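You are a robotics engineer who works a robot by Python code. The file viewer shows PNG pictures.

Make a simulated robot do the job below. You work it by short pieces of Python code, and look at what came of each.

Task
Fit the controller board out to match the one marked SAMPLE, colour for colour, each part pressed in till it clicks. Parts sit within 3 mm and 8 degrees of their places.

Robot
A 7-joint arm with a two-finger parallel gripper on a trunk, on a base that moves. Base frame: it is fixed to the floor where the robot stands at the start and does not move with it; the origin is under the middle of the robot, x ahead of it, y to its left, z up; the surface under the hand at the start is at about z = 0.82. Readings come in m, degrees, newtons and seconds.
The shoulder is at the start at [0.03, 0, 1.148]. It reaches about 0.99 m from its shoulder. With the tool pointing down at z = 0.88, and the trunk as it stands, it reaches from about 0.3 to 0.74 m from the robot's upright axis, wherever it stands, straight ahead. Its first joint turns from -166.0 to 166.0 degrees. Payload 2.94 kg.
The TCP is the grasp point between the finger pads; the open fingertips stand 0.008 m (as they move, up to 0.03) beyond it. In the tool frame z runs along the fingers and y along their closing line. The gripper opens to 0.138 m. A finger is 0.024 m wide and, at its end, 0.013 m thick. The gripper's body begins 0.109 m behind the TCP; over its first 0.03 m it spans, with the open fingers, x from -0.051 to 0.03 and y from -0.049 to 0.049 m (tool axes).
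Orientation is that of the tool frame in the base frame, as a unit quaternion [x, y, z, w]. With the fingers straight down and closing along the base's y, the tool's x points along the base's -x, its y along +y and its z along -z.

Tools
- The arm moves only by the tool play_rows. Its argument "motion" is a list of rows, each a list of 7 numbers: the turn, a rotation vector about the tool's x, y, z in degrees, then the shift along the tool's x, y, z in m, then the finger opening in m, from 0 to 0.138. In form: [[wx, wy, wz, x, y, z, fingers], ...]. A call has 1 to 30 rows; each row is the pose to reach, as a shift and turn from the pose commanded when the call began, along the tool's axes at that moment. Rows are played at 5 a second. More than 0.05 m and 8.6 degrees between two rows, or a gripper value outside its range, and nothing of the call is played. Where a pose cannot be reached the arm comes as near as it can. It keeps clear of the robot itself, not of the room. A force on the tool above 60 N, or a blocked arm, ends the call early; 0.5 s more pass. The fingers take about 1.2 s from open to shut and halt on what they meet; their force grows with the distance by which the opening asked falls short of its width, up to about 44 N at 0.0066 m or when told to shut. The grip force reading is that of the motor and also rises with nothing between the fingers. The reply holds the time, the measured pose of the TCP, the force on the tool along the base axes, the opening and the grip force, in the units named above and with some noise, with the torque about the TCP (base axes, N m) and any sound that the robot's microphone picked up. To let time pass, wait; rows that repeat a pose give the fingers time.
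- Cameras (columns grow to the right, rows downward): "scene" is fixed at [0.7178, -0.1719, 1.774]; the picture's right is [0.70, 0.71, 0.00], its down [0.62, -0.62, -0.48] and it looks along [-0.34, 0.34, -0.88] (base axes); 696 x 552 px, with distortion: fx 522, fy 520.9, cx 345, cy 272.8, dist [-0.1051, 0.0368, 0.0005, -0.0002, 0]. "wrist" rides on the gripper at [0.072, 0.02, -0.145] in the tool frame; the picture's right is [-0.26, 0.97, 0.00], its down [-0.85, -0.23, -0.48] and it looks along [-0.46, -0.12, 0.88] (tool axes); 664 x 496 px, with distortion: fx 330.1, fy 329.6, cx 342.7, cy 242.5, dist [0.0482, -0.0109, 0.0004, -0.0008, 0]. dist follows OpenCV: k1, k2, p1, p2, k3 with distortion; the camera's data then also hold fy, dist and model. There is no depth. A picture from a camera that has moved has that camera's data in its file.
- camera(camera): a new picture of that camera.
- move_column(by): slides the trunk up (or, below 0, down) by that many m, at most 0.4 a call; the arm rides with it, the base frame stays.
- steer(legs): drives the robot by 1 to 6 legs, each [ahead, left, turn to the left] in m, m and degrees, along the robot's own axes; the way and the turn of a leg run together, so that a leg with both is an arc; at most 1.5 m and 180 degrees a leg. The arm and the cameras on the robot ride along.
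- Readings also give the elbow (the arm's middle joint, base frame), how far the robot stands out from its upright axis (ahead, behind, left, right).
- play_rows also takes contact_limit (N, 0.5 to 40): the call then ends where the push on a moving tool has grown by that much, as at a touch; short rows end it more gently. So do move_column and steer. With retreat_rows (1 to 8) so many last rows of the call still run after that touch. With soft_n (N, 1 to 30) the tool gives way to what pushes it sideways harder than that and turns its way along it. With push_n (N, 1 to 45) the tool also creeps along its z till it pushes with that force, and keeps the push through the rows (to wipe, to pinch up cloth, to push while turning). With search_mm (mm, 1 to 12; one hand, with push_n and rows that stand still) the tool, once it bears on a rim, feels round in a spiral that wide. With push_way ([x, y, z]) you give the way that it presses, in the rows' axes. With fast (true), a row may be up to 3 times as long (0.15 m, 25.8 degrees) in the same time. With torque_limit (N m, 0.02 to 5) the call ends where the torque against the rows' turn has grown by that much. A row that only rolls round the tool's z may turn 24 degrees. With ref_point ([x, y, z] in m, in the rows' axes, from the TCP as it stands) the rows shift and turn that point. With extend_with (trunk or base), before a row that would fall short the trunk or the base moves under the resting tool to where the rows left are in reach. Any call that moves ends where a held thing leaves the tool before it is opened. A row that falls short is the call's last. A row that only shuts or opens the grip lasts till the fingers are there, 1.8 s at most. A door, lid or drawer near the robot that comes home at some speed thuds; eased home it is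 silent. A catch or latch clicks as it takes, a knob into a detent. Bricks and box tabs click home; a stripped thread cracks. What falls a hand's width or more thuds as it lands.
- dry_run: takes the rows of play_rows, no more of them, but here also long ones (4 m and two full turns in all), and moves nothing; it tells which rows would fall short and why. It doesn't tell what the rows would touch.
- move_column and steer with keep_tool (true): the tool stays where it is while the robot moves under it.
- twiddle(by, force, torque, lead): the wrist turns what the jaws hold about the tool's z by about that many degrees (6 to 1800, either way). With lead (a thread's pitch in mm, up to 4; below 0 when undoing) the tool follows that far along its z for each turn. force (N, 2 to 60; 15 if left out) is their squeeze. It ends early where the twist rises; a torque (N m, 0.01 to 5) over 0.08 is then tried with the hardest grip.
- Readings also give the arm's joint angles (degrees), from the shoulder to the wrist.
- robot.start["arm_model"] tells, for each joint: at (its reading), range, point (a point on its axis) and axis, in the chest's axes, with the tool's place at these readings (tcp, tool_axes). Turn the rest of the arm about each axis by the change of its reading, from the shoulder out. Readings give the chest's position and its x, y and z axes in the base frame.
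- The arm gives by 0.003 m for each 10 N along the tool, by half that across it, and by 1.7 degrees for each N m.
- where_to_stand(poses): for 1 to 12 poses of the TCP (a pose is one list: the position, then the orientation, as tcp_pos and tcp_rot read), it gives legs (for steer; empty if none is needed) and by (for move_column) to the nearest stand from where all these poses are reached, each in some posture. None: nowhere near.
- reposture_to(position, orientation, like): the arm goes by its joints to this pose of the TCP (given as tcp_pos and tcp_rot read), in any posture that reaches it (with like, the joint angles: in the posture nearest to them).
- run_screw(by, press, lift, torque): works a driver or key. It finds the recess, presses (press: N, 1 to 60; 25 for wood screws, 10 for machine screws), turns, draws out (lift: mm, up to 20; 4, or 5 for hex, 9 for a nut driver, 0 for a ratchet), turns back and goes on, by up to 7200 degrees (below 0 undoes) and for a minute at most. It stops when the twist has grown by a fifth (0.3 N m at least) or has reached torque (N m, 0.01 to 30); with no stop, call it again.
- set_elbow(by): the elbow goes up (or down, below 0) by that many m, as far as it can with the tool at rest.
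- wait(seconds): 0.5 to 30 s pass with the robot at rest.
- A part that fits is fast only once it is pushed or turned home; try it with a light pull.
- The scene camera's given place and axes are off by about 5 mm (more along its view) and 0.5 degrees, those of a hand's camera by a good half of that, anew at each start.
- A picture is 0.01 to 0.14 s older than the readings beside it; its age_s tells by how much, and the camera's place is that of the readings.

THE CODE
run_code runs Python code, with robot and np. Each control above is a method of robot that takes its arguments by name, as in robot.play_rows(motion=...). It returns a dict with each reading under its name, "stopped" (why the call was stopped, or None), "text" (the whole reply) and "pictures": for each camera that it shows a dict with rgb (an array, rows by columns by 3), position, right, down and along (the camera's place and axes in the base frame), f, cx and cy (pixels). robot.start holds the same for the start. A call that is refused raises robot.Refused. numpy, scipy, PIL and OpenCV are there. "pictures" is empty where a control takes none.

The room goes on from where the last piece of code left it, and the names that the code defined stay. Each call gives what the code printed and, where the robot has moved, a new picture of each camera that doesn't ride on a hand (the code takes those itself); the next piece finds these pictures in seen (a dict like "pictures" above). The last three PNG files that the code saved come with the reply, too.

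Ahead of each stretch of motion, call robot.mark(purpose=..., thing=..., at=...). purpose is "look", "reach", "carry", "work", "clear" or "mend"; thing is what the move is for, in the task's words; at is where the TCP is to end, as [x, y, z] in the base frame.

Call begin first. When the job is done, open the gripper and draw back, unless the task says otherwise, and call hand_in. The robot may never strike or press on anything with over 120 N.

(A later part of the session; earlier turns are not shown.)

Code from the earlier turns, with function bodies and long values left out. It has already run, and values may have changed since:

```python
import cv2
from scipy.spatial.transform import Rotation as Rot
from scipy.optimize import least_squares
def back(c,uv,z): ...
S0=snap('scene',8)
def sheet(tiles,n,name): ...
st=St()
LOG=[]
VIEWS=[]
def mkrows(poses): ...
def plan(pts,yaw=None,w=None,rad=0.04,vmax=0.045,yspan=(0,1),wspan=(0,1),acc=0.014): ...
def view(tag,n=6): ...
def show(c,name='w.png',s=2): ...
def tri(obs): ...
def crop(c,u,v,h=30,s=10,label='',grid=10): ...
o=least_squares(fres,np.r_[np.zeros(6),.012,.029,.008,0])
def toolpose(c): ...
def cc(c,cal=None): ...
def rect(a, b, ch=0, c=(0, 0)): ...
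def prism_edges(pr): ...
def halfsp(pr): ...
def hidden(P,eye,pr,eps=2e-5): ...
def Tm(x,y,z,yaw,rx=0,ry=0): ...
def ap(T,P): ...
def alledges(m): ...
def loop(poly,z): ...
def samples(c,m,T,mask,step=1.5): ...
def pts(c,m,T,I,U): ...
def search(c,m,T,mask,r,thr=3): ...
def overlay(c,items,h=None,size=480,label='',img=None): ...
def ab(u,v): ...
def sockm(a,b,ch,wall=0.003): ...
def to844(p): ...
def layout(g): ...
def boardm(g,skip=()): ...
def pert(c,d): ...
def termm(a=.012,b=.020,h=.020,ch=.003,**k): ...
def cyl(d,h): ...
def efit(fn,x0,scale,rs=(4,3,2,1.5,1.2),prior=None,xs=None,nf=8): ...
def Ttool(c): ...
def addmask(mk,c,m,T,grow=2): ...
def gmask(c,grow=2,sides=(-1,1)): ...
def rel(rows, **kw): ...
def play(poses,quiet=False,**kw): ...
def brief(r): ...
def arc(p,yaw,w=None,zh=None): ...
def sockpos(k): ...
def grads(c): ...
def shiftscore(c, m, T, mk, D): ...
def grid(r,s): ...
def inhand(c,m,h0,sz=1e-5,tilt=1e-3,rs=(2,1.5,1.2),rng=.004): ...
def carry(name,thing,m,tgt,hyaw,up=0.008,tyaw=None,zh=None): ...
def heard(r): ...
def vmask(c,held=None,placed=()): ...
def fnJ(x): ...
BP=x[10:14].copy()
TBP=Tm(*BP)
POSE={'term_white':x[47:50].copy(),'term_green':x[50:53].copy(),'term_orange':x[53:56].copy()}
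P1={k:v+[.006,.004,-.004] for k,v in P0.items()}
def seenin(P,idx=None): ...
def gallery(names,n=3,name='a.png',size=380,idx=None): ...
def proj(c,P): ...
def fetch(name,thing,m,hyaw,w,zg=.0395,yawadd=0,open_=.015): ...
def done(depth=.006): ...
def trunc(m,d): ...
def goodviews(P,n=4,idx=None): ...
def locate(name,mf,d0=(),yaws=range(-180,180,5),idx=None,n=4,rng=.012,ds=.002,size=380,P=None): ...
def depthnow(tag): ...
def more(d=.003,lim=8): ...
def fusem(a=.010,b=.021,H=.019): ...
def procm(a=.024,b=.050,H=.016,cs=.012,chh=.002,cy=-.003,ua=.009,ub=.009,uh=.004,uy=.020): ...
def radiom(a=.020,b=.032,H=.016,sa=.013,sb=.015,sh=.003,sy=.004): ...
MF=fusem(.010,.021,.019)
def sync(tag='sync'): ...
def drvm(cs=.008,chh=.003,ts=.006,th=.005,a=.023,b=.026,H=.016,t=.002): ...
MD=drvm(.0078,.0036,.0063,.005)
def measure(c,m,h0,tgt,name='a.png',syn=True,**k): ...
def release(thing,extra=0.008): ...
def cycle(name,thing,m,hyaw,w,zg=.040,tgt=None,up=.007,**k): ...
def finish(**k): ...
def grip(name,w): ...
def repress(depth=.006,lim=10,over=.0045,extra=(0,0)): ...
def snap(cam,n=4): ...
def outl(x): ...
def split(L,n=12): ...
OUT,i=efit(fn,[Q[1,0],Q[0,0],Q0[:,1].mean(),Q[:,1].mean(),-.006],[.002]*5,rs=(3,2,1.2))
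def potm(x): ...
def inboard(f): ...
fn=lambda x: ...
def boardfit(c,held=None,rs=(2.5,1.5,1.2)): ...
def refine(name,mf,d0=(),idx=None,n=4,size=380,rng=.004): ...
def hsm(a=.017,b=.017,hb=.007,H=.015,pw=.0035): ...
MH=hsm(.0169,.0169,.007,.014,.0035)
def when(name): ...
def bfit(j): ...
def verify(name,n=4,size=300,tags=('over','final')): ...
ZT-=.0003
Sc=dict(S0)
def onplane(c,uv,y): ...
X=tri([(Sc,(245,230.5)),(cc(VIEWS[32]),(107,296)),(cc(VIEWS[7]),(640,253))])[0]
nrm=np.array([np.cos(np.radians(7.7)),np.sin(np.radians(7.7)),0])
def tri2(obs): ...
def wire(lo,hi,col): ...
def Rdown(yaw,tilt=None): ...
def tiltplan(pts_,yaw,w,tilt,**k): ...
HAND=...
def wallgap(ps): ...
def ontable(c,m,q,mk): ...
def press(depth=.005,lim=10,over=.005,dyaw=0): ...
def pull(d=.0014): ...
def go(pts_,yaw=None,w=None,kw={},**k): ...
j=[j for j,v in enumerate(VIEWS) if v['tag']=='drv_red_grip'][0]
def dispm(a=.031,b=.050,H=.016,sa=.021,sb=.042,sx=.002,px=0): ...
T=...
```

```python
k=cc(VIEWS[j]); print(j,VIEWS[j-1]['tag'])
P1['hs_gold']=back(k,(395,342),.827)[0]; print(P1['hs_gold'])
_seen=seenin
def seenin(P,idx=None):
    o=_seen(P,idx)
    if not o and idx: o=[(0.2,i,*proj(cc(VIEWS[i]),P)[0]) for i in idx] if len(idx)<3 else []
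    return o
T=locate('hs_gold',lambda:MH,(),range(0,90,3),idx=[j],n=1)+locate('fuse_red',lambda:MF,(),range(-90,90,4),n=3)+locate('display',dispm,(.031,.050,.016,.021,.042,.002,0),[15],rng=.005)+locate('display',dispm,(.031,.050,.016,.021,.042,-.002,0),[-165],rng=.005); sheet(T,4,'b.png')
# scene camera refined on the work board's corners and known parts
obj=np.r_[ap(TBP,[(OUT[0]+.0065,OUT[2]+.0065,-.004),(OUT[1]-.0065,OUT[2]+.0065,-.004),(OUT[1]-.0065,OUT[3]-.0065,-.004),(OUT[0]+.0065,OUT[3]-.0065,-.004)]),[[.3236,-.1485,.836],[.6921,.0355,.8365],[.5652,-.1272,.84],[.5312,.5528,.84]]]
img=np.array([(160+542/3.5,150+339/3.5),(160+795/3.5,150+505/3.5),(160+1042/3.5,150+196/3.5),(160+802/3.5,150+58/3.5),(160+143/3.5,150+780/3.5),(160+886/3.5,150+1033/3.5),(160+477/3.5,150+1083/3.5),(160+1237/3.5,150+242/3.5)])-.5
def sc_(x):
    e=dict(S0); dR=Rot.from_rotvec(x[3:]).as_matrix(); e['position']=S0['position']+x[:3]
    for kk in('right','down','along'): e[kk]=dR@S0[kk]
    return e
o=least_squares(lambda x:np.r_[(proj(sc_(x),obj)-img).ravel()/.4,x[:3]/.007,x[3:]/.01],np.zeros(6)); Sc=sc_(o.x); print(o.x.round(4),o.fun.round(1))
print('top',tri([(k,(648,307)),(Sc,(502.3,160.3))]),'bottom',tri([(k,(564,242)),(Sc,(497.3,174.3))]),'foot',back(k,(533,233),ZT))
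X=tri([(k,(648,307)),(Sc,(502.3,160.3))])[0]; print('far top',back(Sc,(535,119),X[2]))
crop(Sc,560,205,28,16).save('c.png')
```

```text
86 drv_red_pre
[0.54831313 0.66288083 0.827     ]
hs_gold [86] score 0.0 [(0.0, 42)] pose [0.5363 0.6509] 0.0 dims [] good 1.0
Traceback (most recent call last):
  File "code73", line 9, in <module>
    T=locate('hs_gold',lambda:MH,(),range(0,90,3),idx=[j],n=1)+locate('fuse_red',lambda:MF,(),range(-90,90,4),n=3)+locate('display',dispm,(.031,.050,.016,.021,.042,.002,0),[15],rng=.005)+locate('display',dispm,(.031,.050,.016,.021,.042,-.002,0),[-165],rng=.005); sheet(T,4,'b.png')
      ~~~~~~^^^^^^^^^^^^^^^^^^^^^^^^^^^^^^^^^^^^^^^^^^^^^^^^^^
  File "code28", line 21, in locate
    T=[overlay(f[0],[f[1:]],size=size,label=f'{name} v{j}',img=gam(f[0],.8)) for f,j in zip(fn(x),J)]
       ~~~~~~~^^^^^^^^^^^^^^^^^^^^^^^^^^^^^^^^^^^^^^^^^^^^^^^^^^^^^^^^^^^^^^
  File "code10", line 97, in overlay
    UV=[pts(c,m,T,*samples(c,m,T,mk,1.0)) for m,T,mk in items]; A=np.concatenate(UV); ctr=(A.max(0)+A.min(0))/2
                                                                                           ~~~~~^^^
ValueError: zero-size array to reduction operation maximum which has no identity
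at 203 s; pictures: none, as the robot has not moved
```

```python
seenin=_seen; _gm=gmask; j=86
def gmask(c,grow=2,sides=(-1,1)):
    if c.get('tag')=='drv_red_grip':
        m=np.zeros((496,664),np.uint8)
        cv2.fillPoly(m,[np.array([(355,185),(430,185),(500,392),(455,392),(394,316),(378,305)]),np.array([(262,200),(315,200),(325,250),(315,322),(293,345),(268,418),(190,430)]),np.array([(0,480),(150,448),(160,435),(450,383),(600,374),(664,420),(664,496),(0,496)])][:1],1)
        cv2.fillPoly(m,[np.array([(262,200),(315,200),(325,250),(315,322),(294,345),(269,418),(190,430)])],1)
        cv2.fillPoly(m,[np.array([(0,480),(150,448),(160,435),(450,383),(600,374),(664,420),(664,496),(0,496)])],1)
        return m>0
    return _gm(c,grow,sides)
P1['hs_gold']=back(k,(397,343),.827)[0]
T=locate('hs_gold',lambda:MH,(),range(0,90,3),idx=[j],n=1,rng=.004)+locate('fuse_red',lambda:MF,(),range(-90,90,4),n=3)+locate('display',dispm,(.031,.050,.016,.021,.042,.002,0),[15],rng=.005)+locate('display',dispm,(.031,.050,.016,.021,.042,-.002,0),[-165],rng=.005); sheet(T,4,'b.png')
obj=np.r_[ap(TBP,[(OUT[0]+.0065,OUT[2]+.0065,-.004),(OUT[1]-.0065,OUT[2]+.0065,-.004),(OUT[1]-.0065,OUT[3]-.0065,-.004),(OUT[0]+.0065,OUT[3]-.0065,-.004)]),[[.3236,-.1485,.836],[.6921,.0355,.8365],[.5652,-.1272,.84],[.5312,.5528,.84]]]
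img=np.array([(160+542/3.5,150+339/3.5),(160+795/3.5,150+505/3.5),(160+1042/3.5,150+196/3.5),(160+802/3.5,150+58/3.5),(160+143/3.5,150+780/3.5),(160+886/3.5,150+1033/3.5),(160+477/3.5,150+1083/3.5),(160+1237/3.5,150+242/3.5)])-.5
def sc_(x):
    e=dict(S0); dR=Rot.from_rotvec(x[3:]).as_matrix(); e['position']=S0['position']+x[:3]
    for kk in('right','down','along'): e[kk]=dR@S0[kk]
    return e
o=least_squares(lambda x:np.r_[(proj(sc_(x),obj)-img).ravel()/.4,x[:3]/.007,x[3:]/.01],np.zeros(6)); Sc=sc_(o.x); print(o.x.round(4),o.fun.round(1))
print('top',tri([(k,(648,307)),(Sc,(502.3,160.3))]),'bottom',tri([(k,(564,242)),(Sc,(497.3,174.3))]),'foot',back(k,(533,233),ZT))
X=tri([(k,(648,307)),(Sc,(502.3,160.3))])[0]; print('far top',back(Sc,(535,119),X[2]))
sheet([crop(Sc,569,212,18,16),crop(Sc,481,109,18,16)],2,'c.png')
```

```text
hs_gold [86] score 29.5 [(26.4, 87)] pose [0.5473 0.667 ] 1.9 dims [] good 0.67
fuse_red [85] score 31.3 [(13.9, 74)] pose [0.4673 0.6386] -14.6 dims [] good 0.65
display [85, 23, 83] score 94.5 [] pose [0.6103 0.6609] 14.9 dims [32.3 55.1 16.  22.9 44.4  3.1 -0.2] good 0.77
display [85, 23, 83] score 95.3 [] pose [0.611  0.6585] -165.3 dims [32.  51.9 16.7 22.6 41.3 -2.1  1.2] good 0.67
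[ 0.0034 -0.0011  0.0043  0.0054 -0.0052 -0.0066] [-0.2 -0.6 -0.1  0.9  0.5  0.6  0.5 -0.3 -0.4  0.9  0.1 -1.2 -0.2 -0.  -0.  -0.3  0.5 -0.2  0.6  0.5 -0.5 -0.7]
top (array([0.43668269, 0.61106866, 0.90799521]), [array([-0.6,  0.8]), array([-0.2,  0. ])]) bottom (array([0.44184603, 0.60067233, 0.87193687]), [array([1.3, 1.8]), array([-0.2,  0.4])]) foot [[0.43670834 0.62800229 0.81973775]]
far top [[0.41610052 0.77168207 0.90799521]]
at 203 s; pictures: b.png, c.png
```

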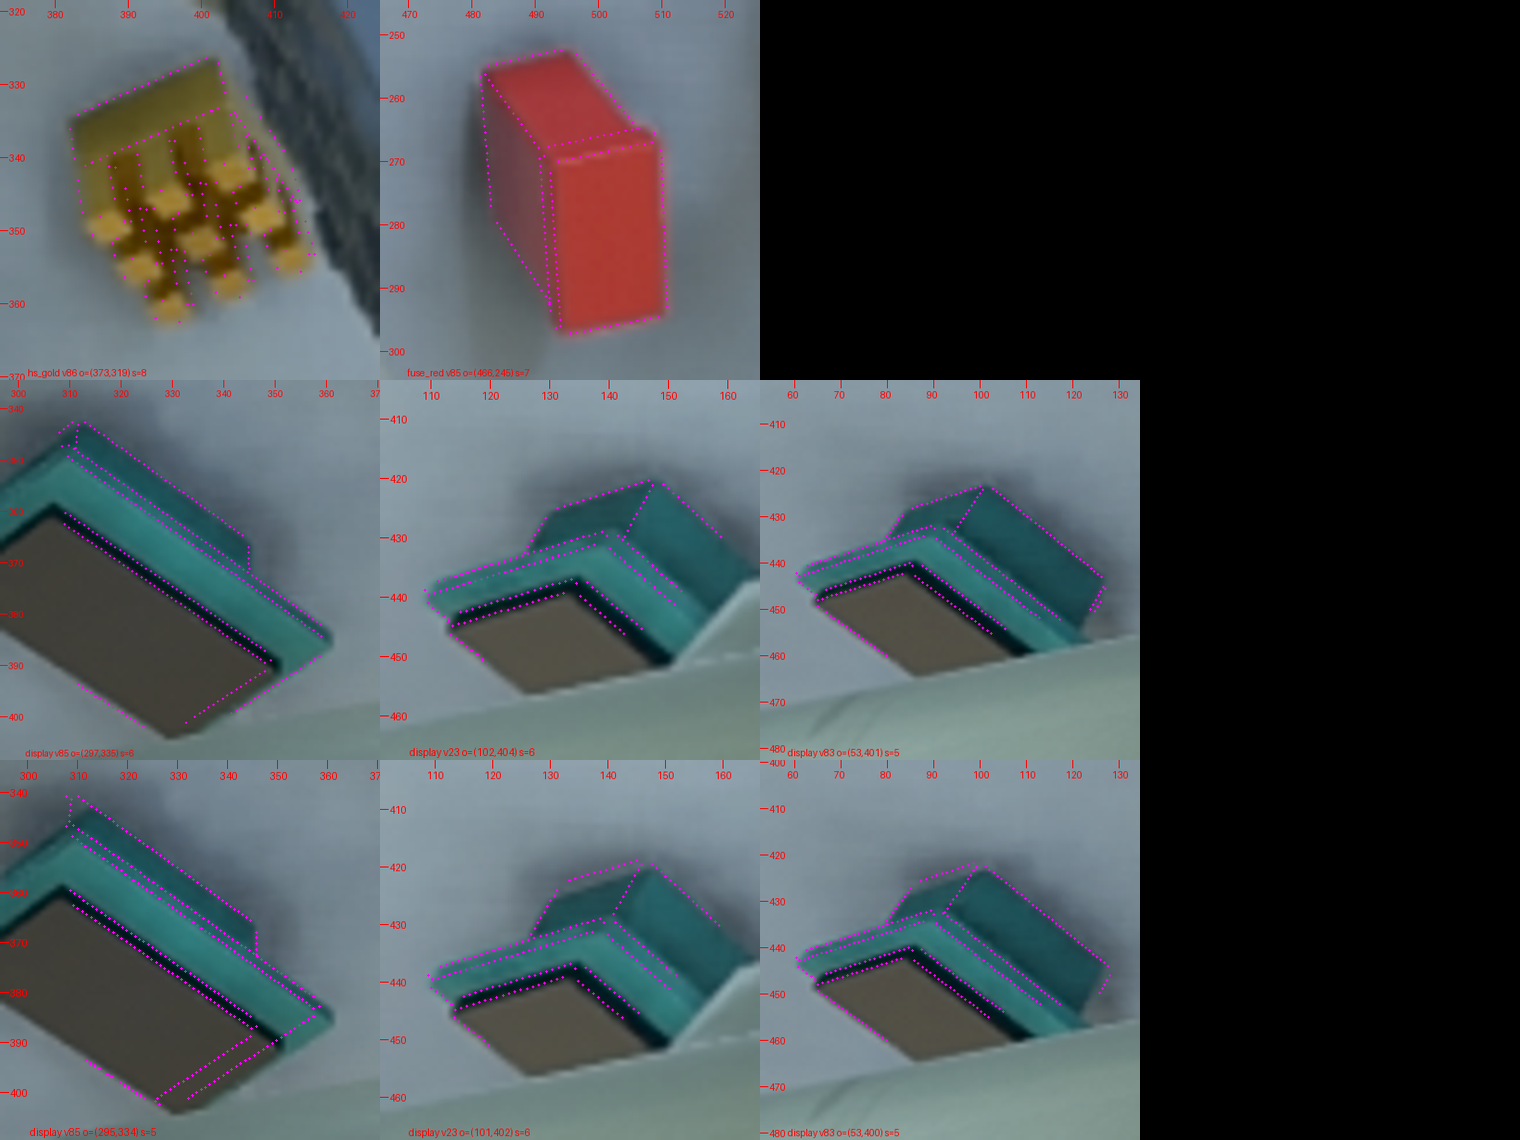

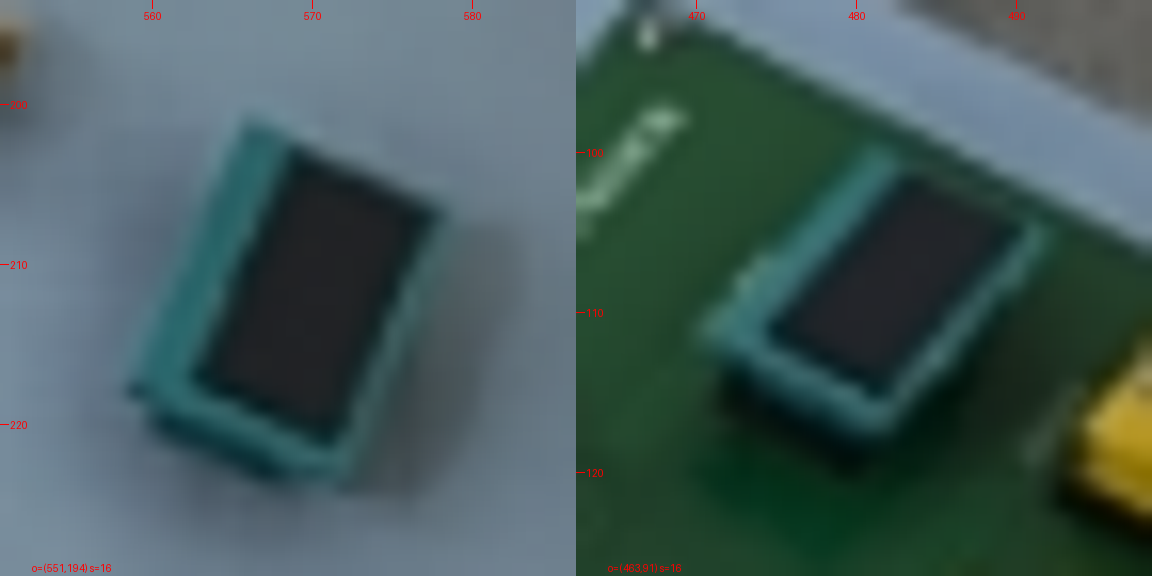

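```python
_=locate('display',dispm,(.032,.055,.016,.023,.046,.003,0),[15],rng=.005)
done(); release('red driver')
c=cycle('hs_gold','gold heat sink',MH,0,.017,zg=.034,tgt=sockpos('drv_red')+[0,0,.016],up=.0055)
```

```text
display [85, 23, 83] score 111.0 [] pose [0.6104 0.6611] 14.9 dims [32.3 55.  16.  22.9 49.5  3.2 -0.2] good 0.74
t 204.2 p [0.3674, 0.3673, 0.8739] rpy [ -0.2   0.  -82. ] F [-0.8, 1.4, 0.5] w 0.0306 g 0.0 j [-12  27 -21 132  25  24  60] stop  ['mean force: [-0.24, 0.76, 0.12]']
t 207.8 p [0.5491, 0.6662, 0.8554] rpy [0.1 0.1 2.1] F [0.3, 1.0, 0.4] w 0.0306 g 0.1 j [-24  56  -3  74   4  51  25] stop  []
pre [ -1.81   2.63 -34.  ] -0.3 0.72
t 208.5 p [0.5491, 0.6663, 0.8553] rpy [0.1 0.1 2.2] F [0.4, -0.3, -0.3] w 0.0174 g 39.9 j [-24  56  -3  74   4  51  25] stop  ['mean force: [0.0, -0.26, 0.18]']
hz -36.35 tool-cmd [ 0.98 -1.19  2.94] cam-tcp [-0.28 -0.88  1.99]
at grip [ -0.72   0.27 -36.35] 0.17 0.64
t 211.6 p [0.3699, 0.3667, 0.8958] rpy [-0.2  0.2  7.5] F [-0.9, -0.4, -0.2] w 0.0174 g 39.2 j [  3  22  -4 132   4  26 -10] stop  []
inhand [ -0.85   0.32 -36.35] [ 0.22 -0.   -0.  ] 0.79 | board [-0.72 -0.02  1.68] [-0.07  0.03  0.02] 0.77 1524 | err [-0.33 -1.13  3.78] [-0.09  0.08  0.04] | true-cmd [ 0.03 -1.17 -1.72]
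at 212 s; pictures: scene, pre.png, w.png, g.png
```

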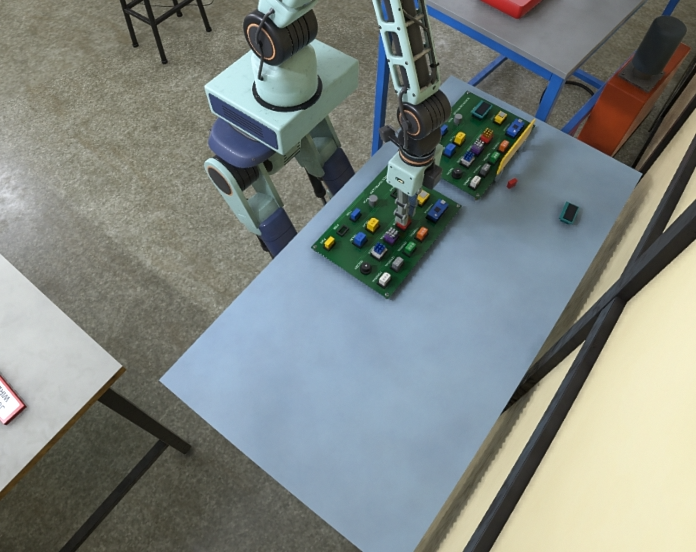

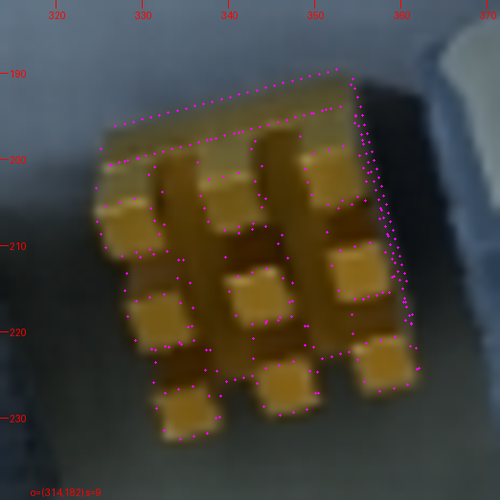

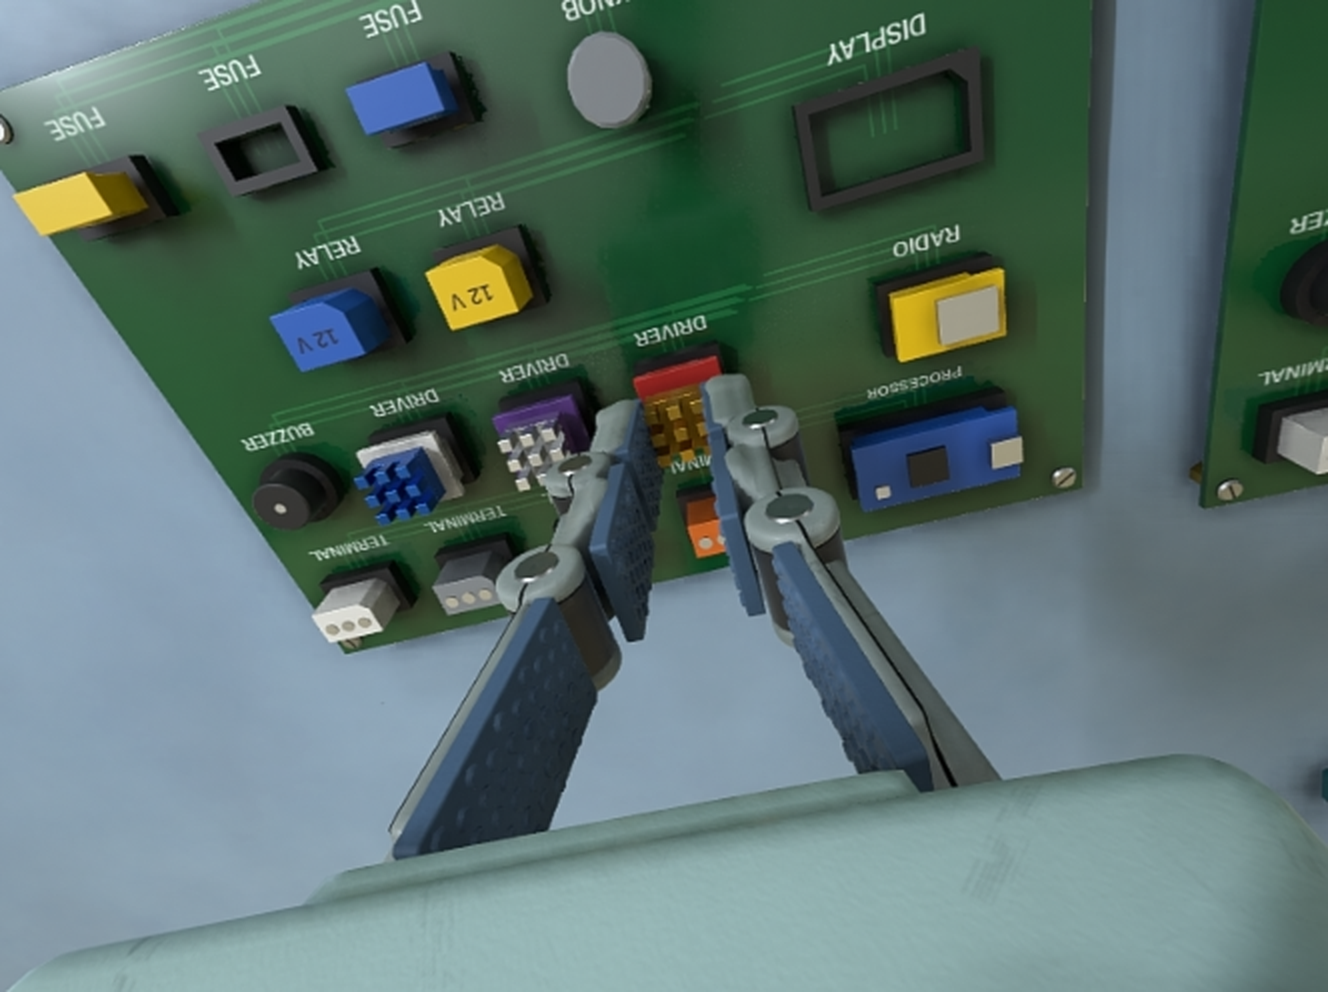

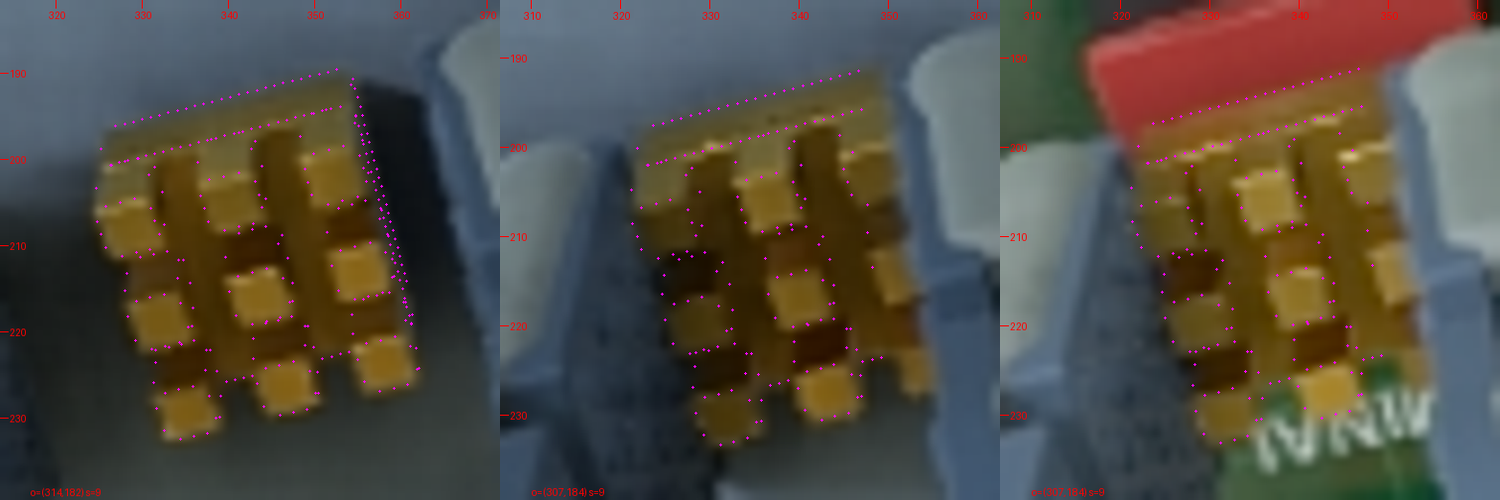

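```python
finish()
T=refine('fuse_red',lambda:MF,n=3)+refine('display',dispm,(.032,.055,.016,.023,.049,.003,0),n=3); sheet(T,3,'b.png')
j2=[j for j,v in enumerate(VIEWS) if v['tag']=='hs_gold_grip'][0]; show(VIEWS[j2],'c.png')
```

```text
t 213.3 p [0.3697, 0.3684, 0.8882] rpy [-0.1  0.1  7.3] F [0.0, -0.4, 0.5] w 0.0174 g 39.0 j [  3  24  -4 132   4  24 -10] stop stopped in row 6: the force on the tool changed by as much as was asked; the commanded pose now lies on the ro ['heard: snap']
now [-0.49  0.09 -3.87] 0.79
t 214.0 p [0.3698, 0.3684, 0.8882] rpy [-0.2  0.2  7.3] F [-1.1, -2.3, -3.1] w 0.0174 g 40.0 j [  3  24  -4 132   4  24 -10] stop  ['mean force: [-0.86, -1.85, -2.7]']
HELD 0.0
fuse_red [91, 85] yaw -14.9 dims [] xy [[468.0, 638.3], [467.4, 638.2]] 0.75
display [90, 85, 23] yaw 14.8 dims [32.31 54.52 15.65 22.63 47.59  3.04 -0.04] xy [[611.7, 661.0], [609.6, 661.2], [612.1, 662.9]] 0.83
at 214 s; pictures: scene, a.png, b.png, c.png
```

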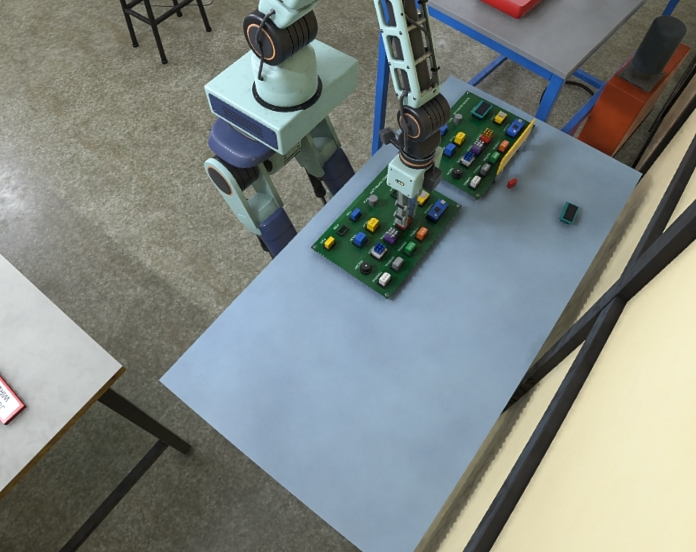

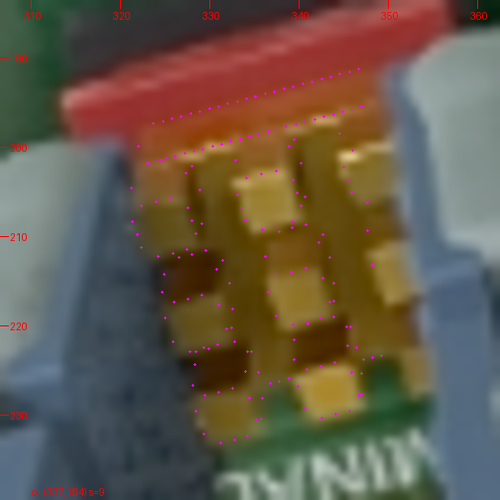

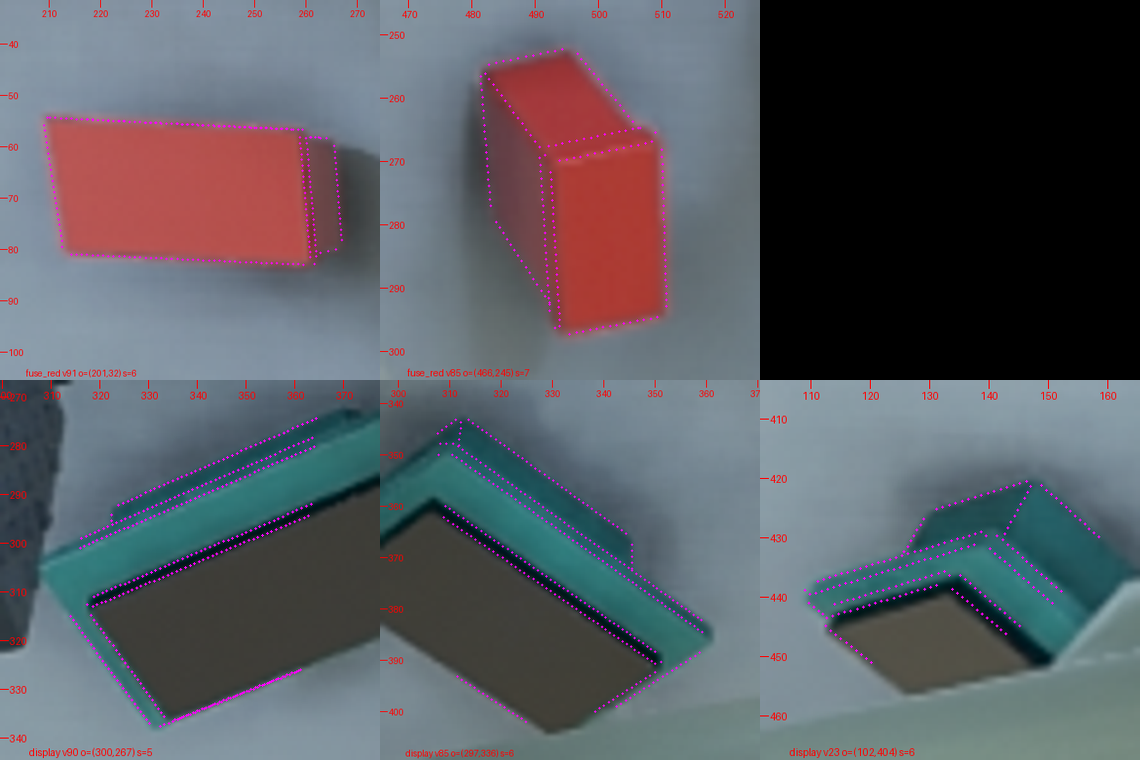

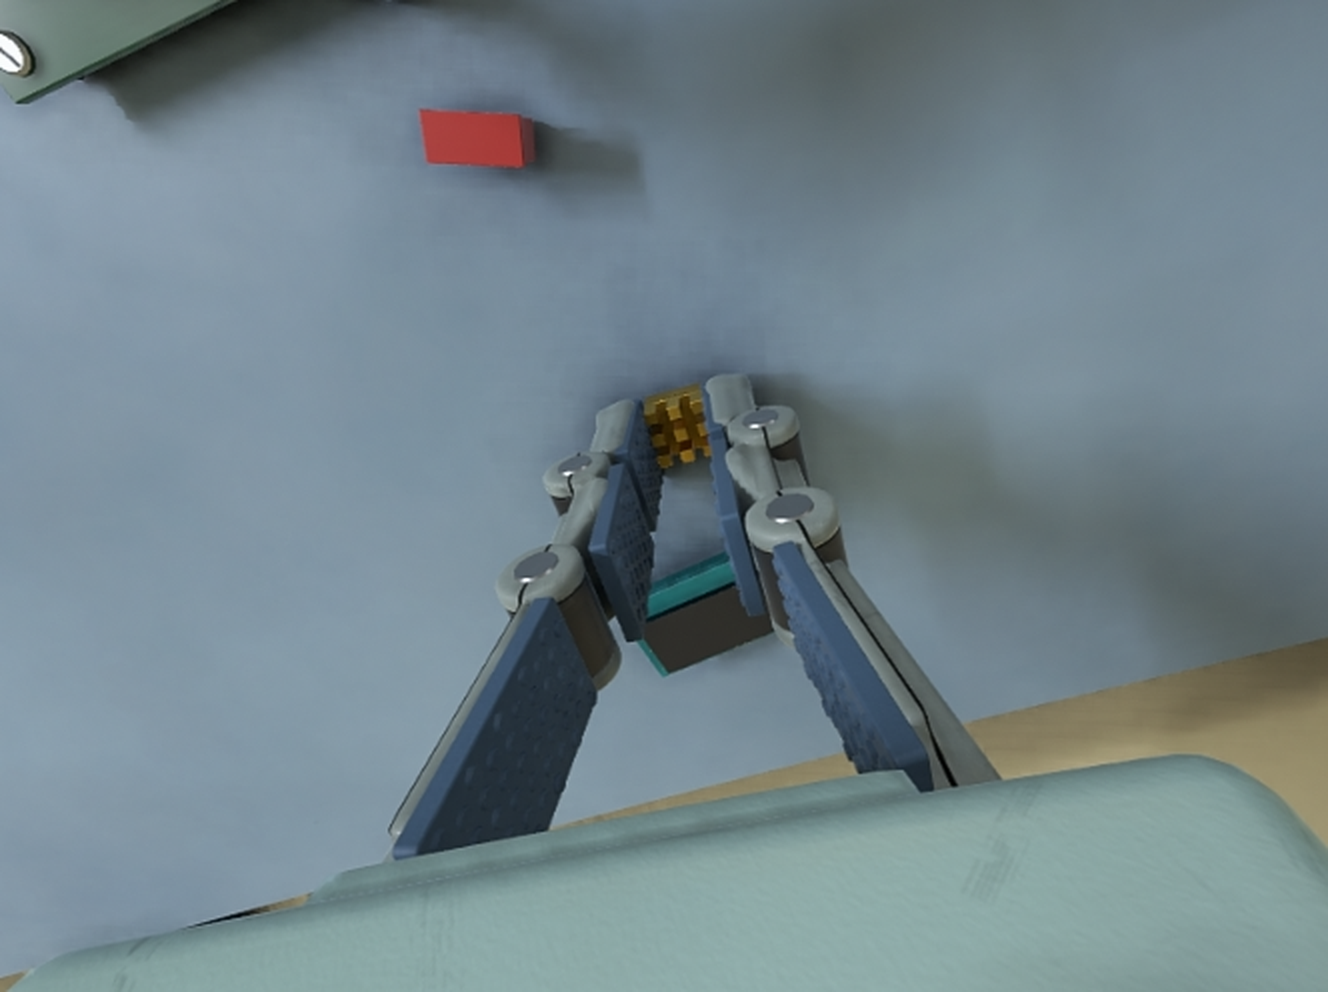

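```python
tng=np.array([-nrm[1],nrm[0],0])
def signgap(ps,w0=None):
    seq=[(st.p,st.R,st.w)]+[(p,R if isinstance(R,Rot) else Rdown(R),w) for p,R,w in ps]; best=9
    for (p,R,w),(p2,R2,w2) in zip(seq,seq[1:]):
        for t in np.linspace(0,1,6):
            ww=w0 or w2; F=[(x,s*(ww/2+y),z) for s in(-1,1) for x in(-.0145,.0145) for y in(0,.01,.02) for z in np.arange(-.11,.0101,.005)]+[(x,s*(ww/2+y),z) for s in(-1,1) for x in(-.012,.012) for y in(0,.013) for z in(.015,.02,.025,.03)]
            Q=p+(p2-p)*t+R2.apply(np.r_[F,HAND]); D=Q@nrm; S_=Q@tng
            d=np.c_[np.maximum(np.maximum(.510-D,D-.519),0),np.maximum(.540-S_,0),np.maximum(Q[:,2]-.911,0)]; best=min(best,np.linalg.norm(d,axis=1).min())
    return round(best,4)
done(); release('gold heat sink')
q=POSE['fuse_red'].copy(); TL=-12.
pg=np.array([q[0],q[1],ZT+.0145])-.0255*Rdown(q[2],TL).apply([0,0,1])
ps=tiltplan([[st.p[0],st.p[1],.94],[pg[0]+.028,pg[1]-.0075,.925],pg],q[2],.034,TL,yspan=(.08,.75),wspan=(.1,.7)); print('gaps',wallgap(ps),signgap(ps)); t=robot.dry_run(motion=mkrows(ps))['text']; print(t)
assert signgap(ps)>.005 and t.startswith('every')
robot.mark(purpose='reach',thing='red fuse',at=[float(v) for v in pg])
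r=play(ps); st.tilt=TL
c=view('fuse_red_pre',3); H=ontable(c,MF,q,gmask(c,1,(1,))); show(c)
```

```text
t 214.6 p [0.3692, 0.369, 0.8881] rpy [ 0.1 -0.2  7.9] F [-0.1, -0.1, -0.3] w 0.0254 g 0.0 j [  3  23  -4 132   4  24 -11] stop  ['mean force: [-0.47, -0.37, -0.01]', 'heard: pop']
rows 12 max turn 5.311575584745778
gaps 0.127 0.0057
every row is in reach
t 217.4 p [0.4731, 0.6365, 0.8592] rpy [ -0.1  12.  -14.9] F [0.4, -0.8, 0.7] w 0.0324 g 0.0 j [-21  51  -2  85  11  54  34] stop  []
[  3.09  -0.23 -40.08] [ -0.42 -12.12   0.17] 0.78
at 217 s; pictures: scene, a.png, w.png
```

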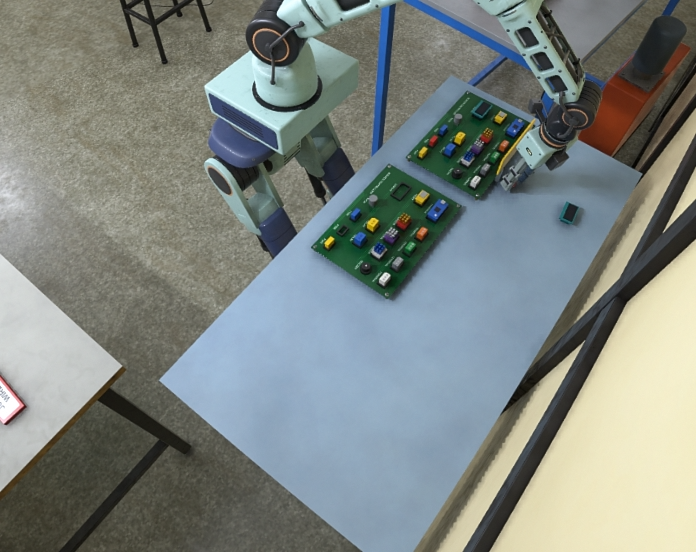

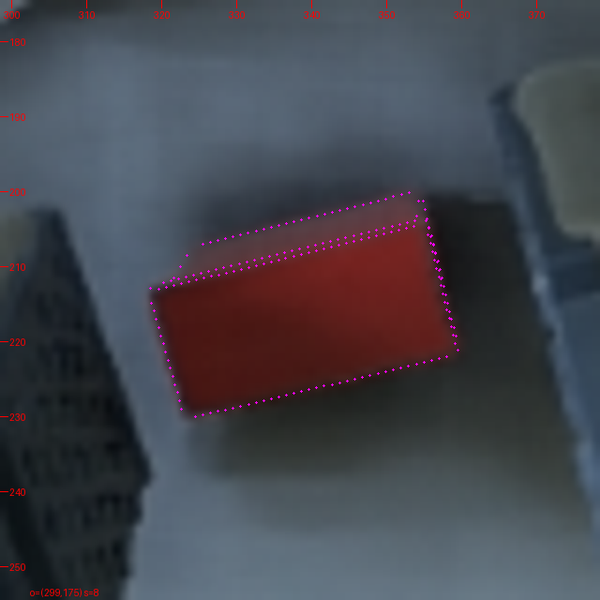

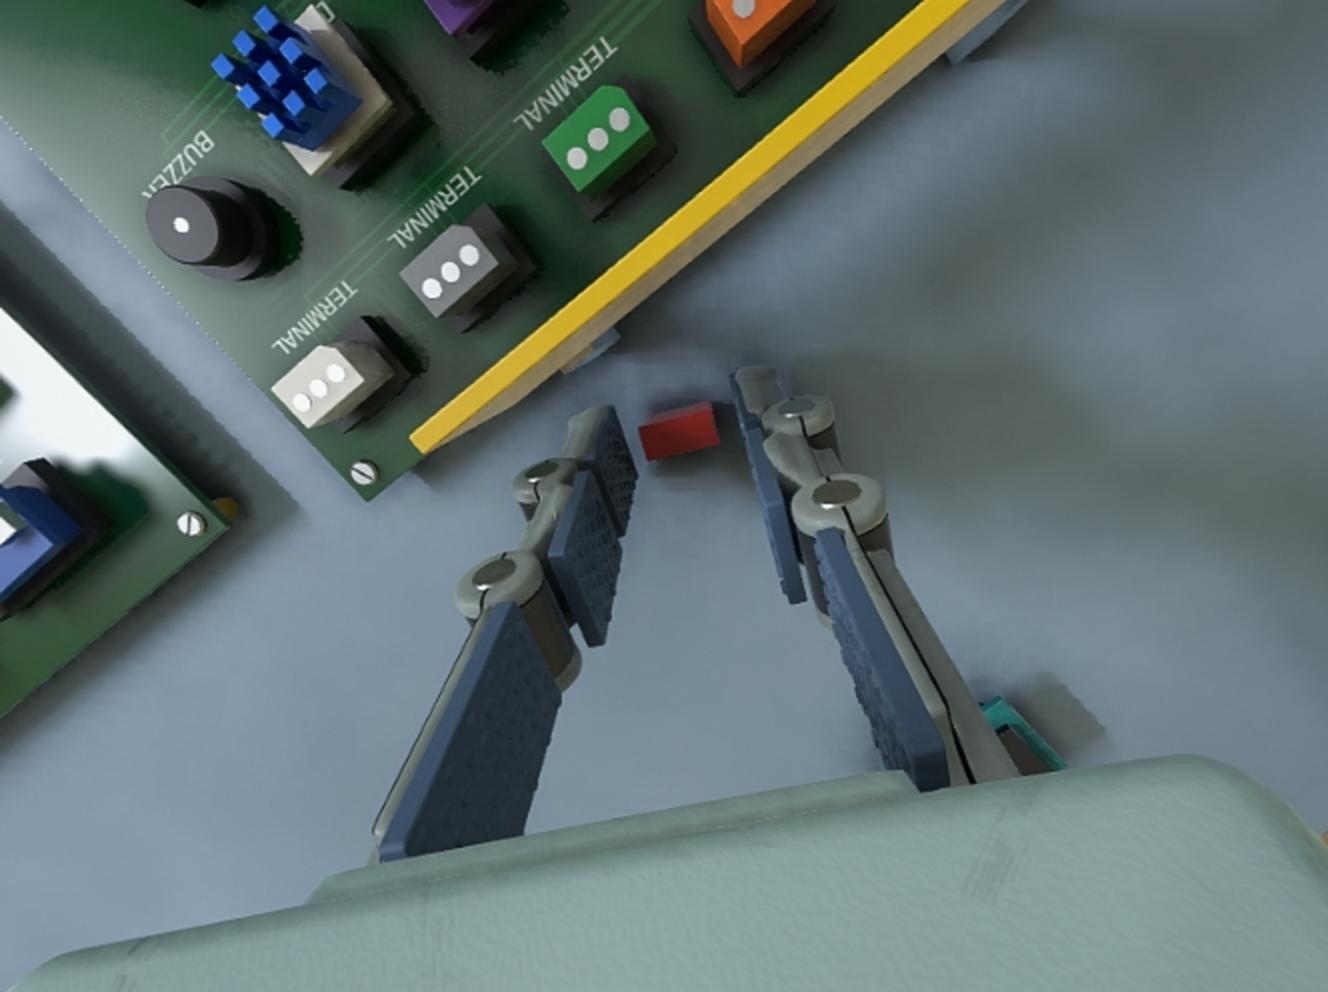

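```python
print([(l[2]['time'],heard(l[2])) for l in LOG if heard(l[2])])
print([(l[2]['time'],l[2]['ft_torque']) for l in LOG[-4:]])
c=grip('fuse_red',.021); H=ontable(c,MF,q,gmask(c,1,(1,)))
dz=(ZT-st.hz)-toolpose(c)[0][2]
h=np.r_[H[:3,3],0,0,TL]; h[2]-=dz
h,i,f=inhand(c,MF,h,rng=.0015); print(h.round(4),i['good'])
tgt=sockpos('fuse_red'); Rw=Rot.from_euler('z',BP[3],degrees=True)*Rot.from_euler('y',-TL,degrees=True); P=ap(TBP,tgt)-Rw.apply(h[:3])
ps=plan([[st.p[0]+.035,st.p[1]-.012,.93],[P[0],P[1],.94],P+[0,0,.007]],BP[3],yspan=(.15,.9)); t=robot.dry_run(motion=mkrows(ps))['text']; print('gap',signgap(ps,.021),t)
assert i['good']>.5 and signgap(ps,.021)>.005 and t.startswith('every')
robot.mark(purpose='carry',thing='red fuse',at=[float(v) for v in P]); r=play(ps)
st.cur=('fuse_red','red fuse',MF,tgt); c=view('fuse_red_over'); st.e,st.ang,st.h=measure(c,MF,h,tgt,rng=.0015); show(c)
print(inhand(c,MF,st.h,tilt=3,rng=.0004)[0].round(4))
```

```text
[(12.8, ['heard: snap']), (22.5, ['heard: snap']), (33.6, ['heard: snap']), (46.7, ['heard: snap']), (56.7, ['heard: snap']), (67.7, ['heard: snap']), (79.9, ['heard: snap']), (92.9, ['heard: snap']), (102.2, ['heard: snap']), (113.3, ['heard: snap']), (122.6, ['heard: snap']), (132.4, ['heard: snap']), (144.6, ['heard: snap']), (164.4, ['heard: snap']), (174.6, ['heard: snap']), (175.3, ['heard: pop']), (178.4, ['heard: snap']), (190.6, ['heard: snap']), (202.5, ['heard: snap']), (213.3, ['heard: snap']), (214.6, ['heard: pop'])]
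[(213.3, [0.01, -0.01, 0.02]), (214.0, [-0.06, 0.02, -0.03]), (214.6, [-0.02, -0.01, -0.01]), (217.4, [0.0, 0.01, 0.02])]
t 218.1 p [0.473, 0.6365, 0.8592] rpy [ -0.1  12.  -14.9] F [-0.3, -0.1, 1.7] w 0.0206 g 37.9 j [-21  51  -2  85  11  54  34] stop  ['mean force: [-0.39, -0.02, 0.13]']
hz -39.77 tool-cmd [ 0.2 -0.3  0.4] cam-tcp [0.18 0.12 0.37]
[  3.33   0.81 -40.02] [ -0.47 -12.12   0.16] 0.64
[  0.0033   0.0008  -0.04    -0.5382   0.     -12.    ] 0.62
gap 0.0082 every row is in reach
t 221.5 p [0.2919, 0.2652, 0.885] rpy [ 0.  12.   7.7] F [0.1, -1.0, -0.8] w 0.0206 g 37.8 j [ 14  24  -9 134  -2  33 -22] stop  []
inhand [  3.25   0.52 -39.96] [ -0.15   0.   -12.  ] 0.71 | board [-0.85 -0.49  0.73] [ 0.02 -0.05  0.02] 0.82 952 | err [-0.22  0.65  5.76] [ 0.04  0.07 -0.18] | true-cmd [-0.25  0.89 -1.25]
[  0.0032   0.0005  -0.04    -0.2273  -0.1441 -11.8127]
at 222 s; pictures: scene, a.png, w.png
```

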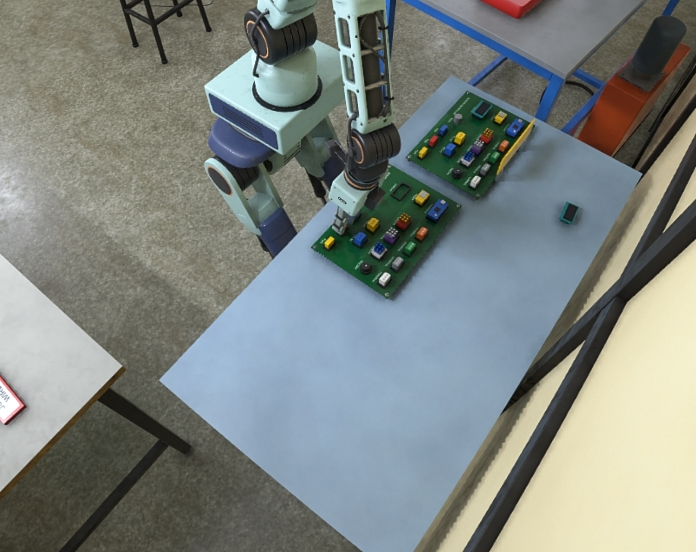

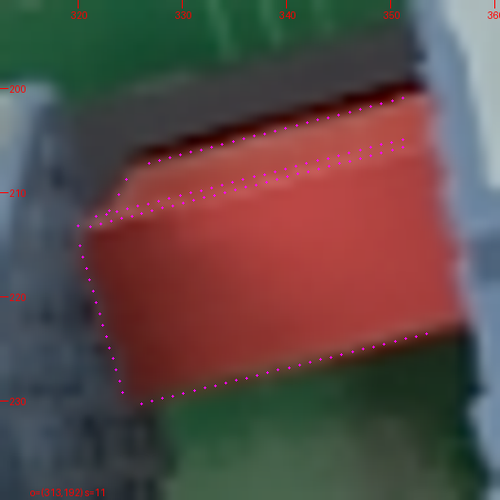

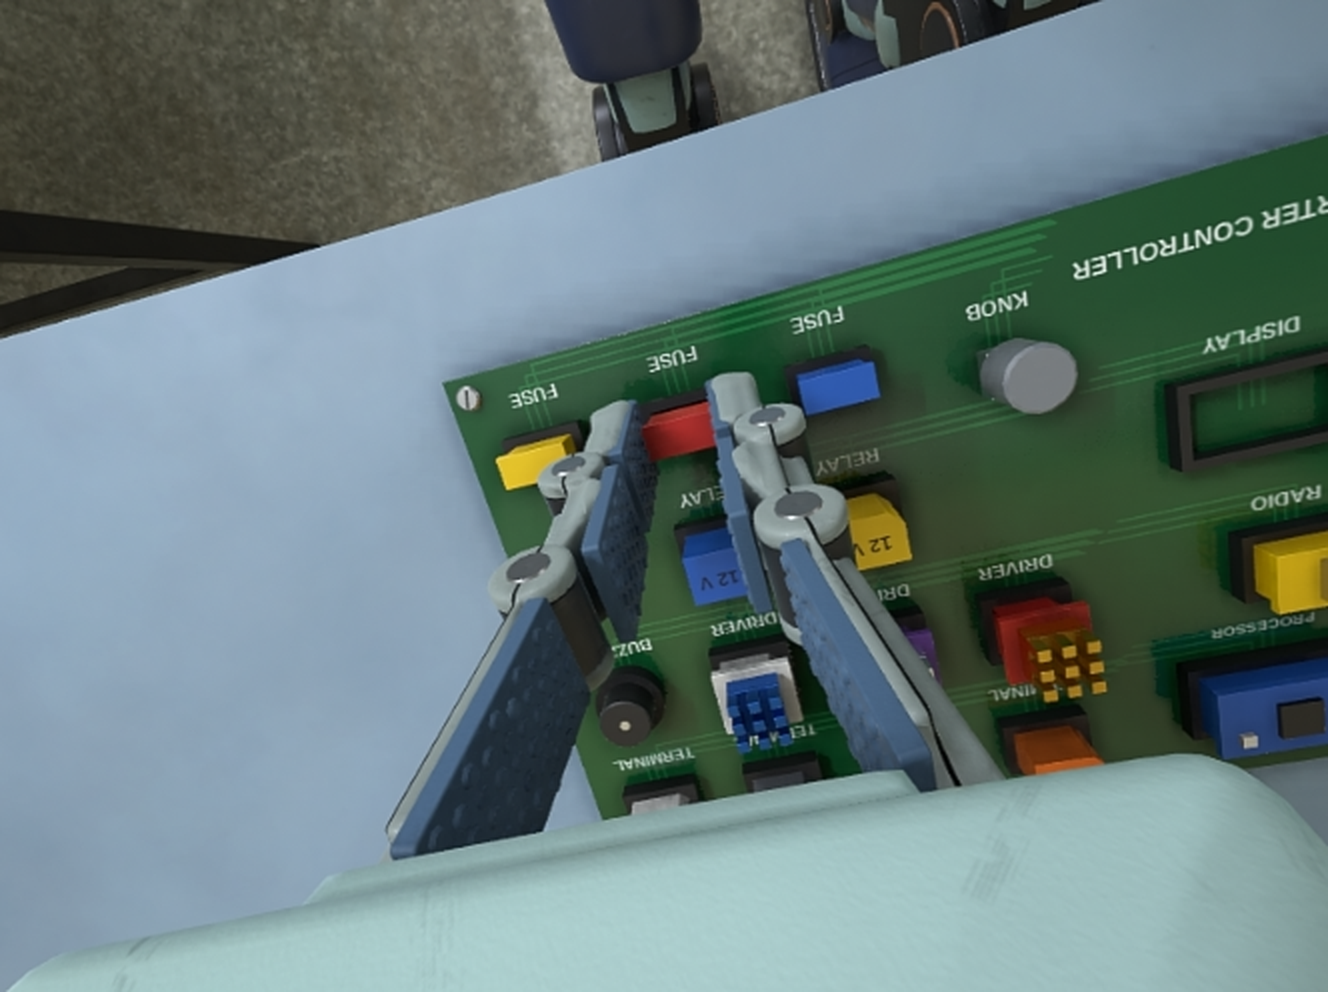

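```python
st.e[1]-=.0002
finish()
T=[]
for n in ['hs_blue','hs_silver','hs_gold','drv_white','drv_purple','drv_red']: T+=verify(n,size=450)[:1]
sheet(T,3,'b.png')
```

```text
t 223.7 p [0.2916, 0.2637, 0.8751] rpy [ 0.1 12.1  7.6] F [-1.5, 1.7, 0.0] w 0.0206 g 38.2 j [ 15  26  -9 134  -1  31 -22] stop stopped in row 7: the force on the tool changed by as much as was asked; the commanded pose now lies on the ro ['heard: snap']
now [-0.13  0.07 -4.17] 0.82
t 224.3 p [0.2916, 0.2637, 0.8752] rpy [ 0.1 12.1  7.6] F [-1.6, 2.6, -2.7] w 0.0206 g 37.8 j [ 15  26  -9 134  -1  31 -22] stop  ['mean force: [-1.73, 2.18, -2.74]']
HELD 0.1
hs_blue [77, 63, 92] [-0.03 -0.01  0.37] 0.1 0.62
hs_silver [77, 63] [-0.17  0.01  0.41] -0.2 0.68
hs_gold [97] [-0.75 -0.27  2.73] -0.0 0.6
drv_white [77, 63, 53, 58] [-0.03 -0.04 -0.35] -0.4 0.71
drv_purple [77, 63, 53] [-0.07 -0.1  -0.28] 0.1 0.67
drv_red [92, 97] [-1.01  0.08  0.8 ] 0.3 0.47
at 224 s; pictures: scene, a.png, b.png
```

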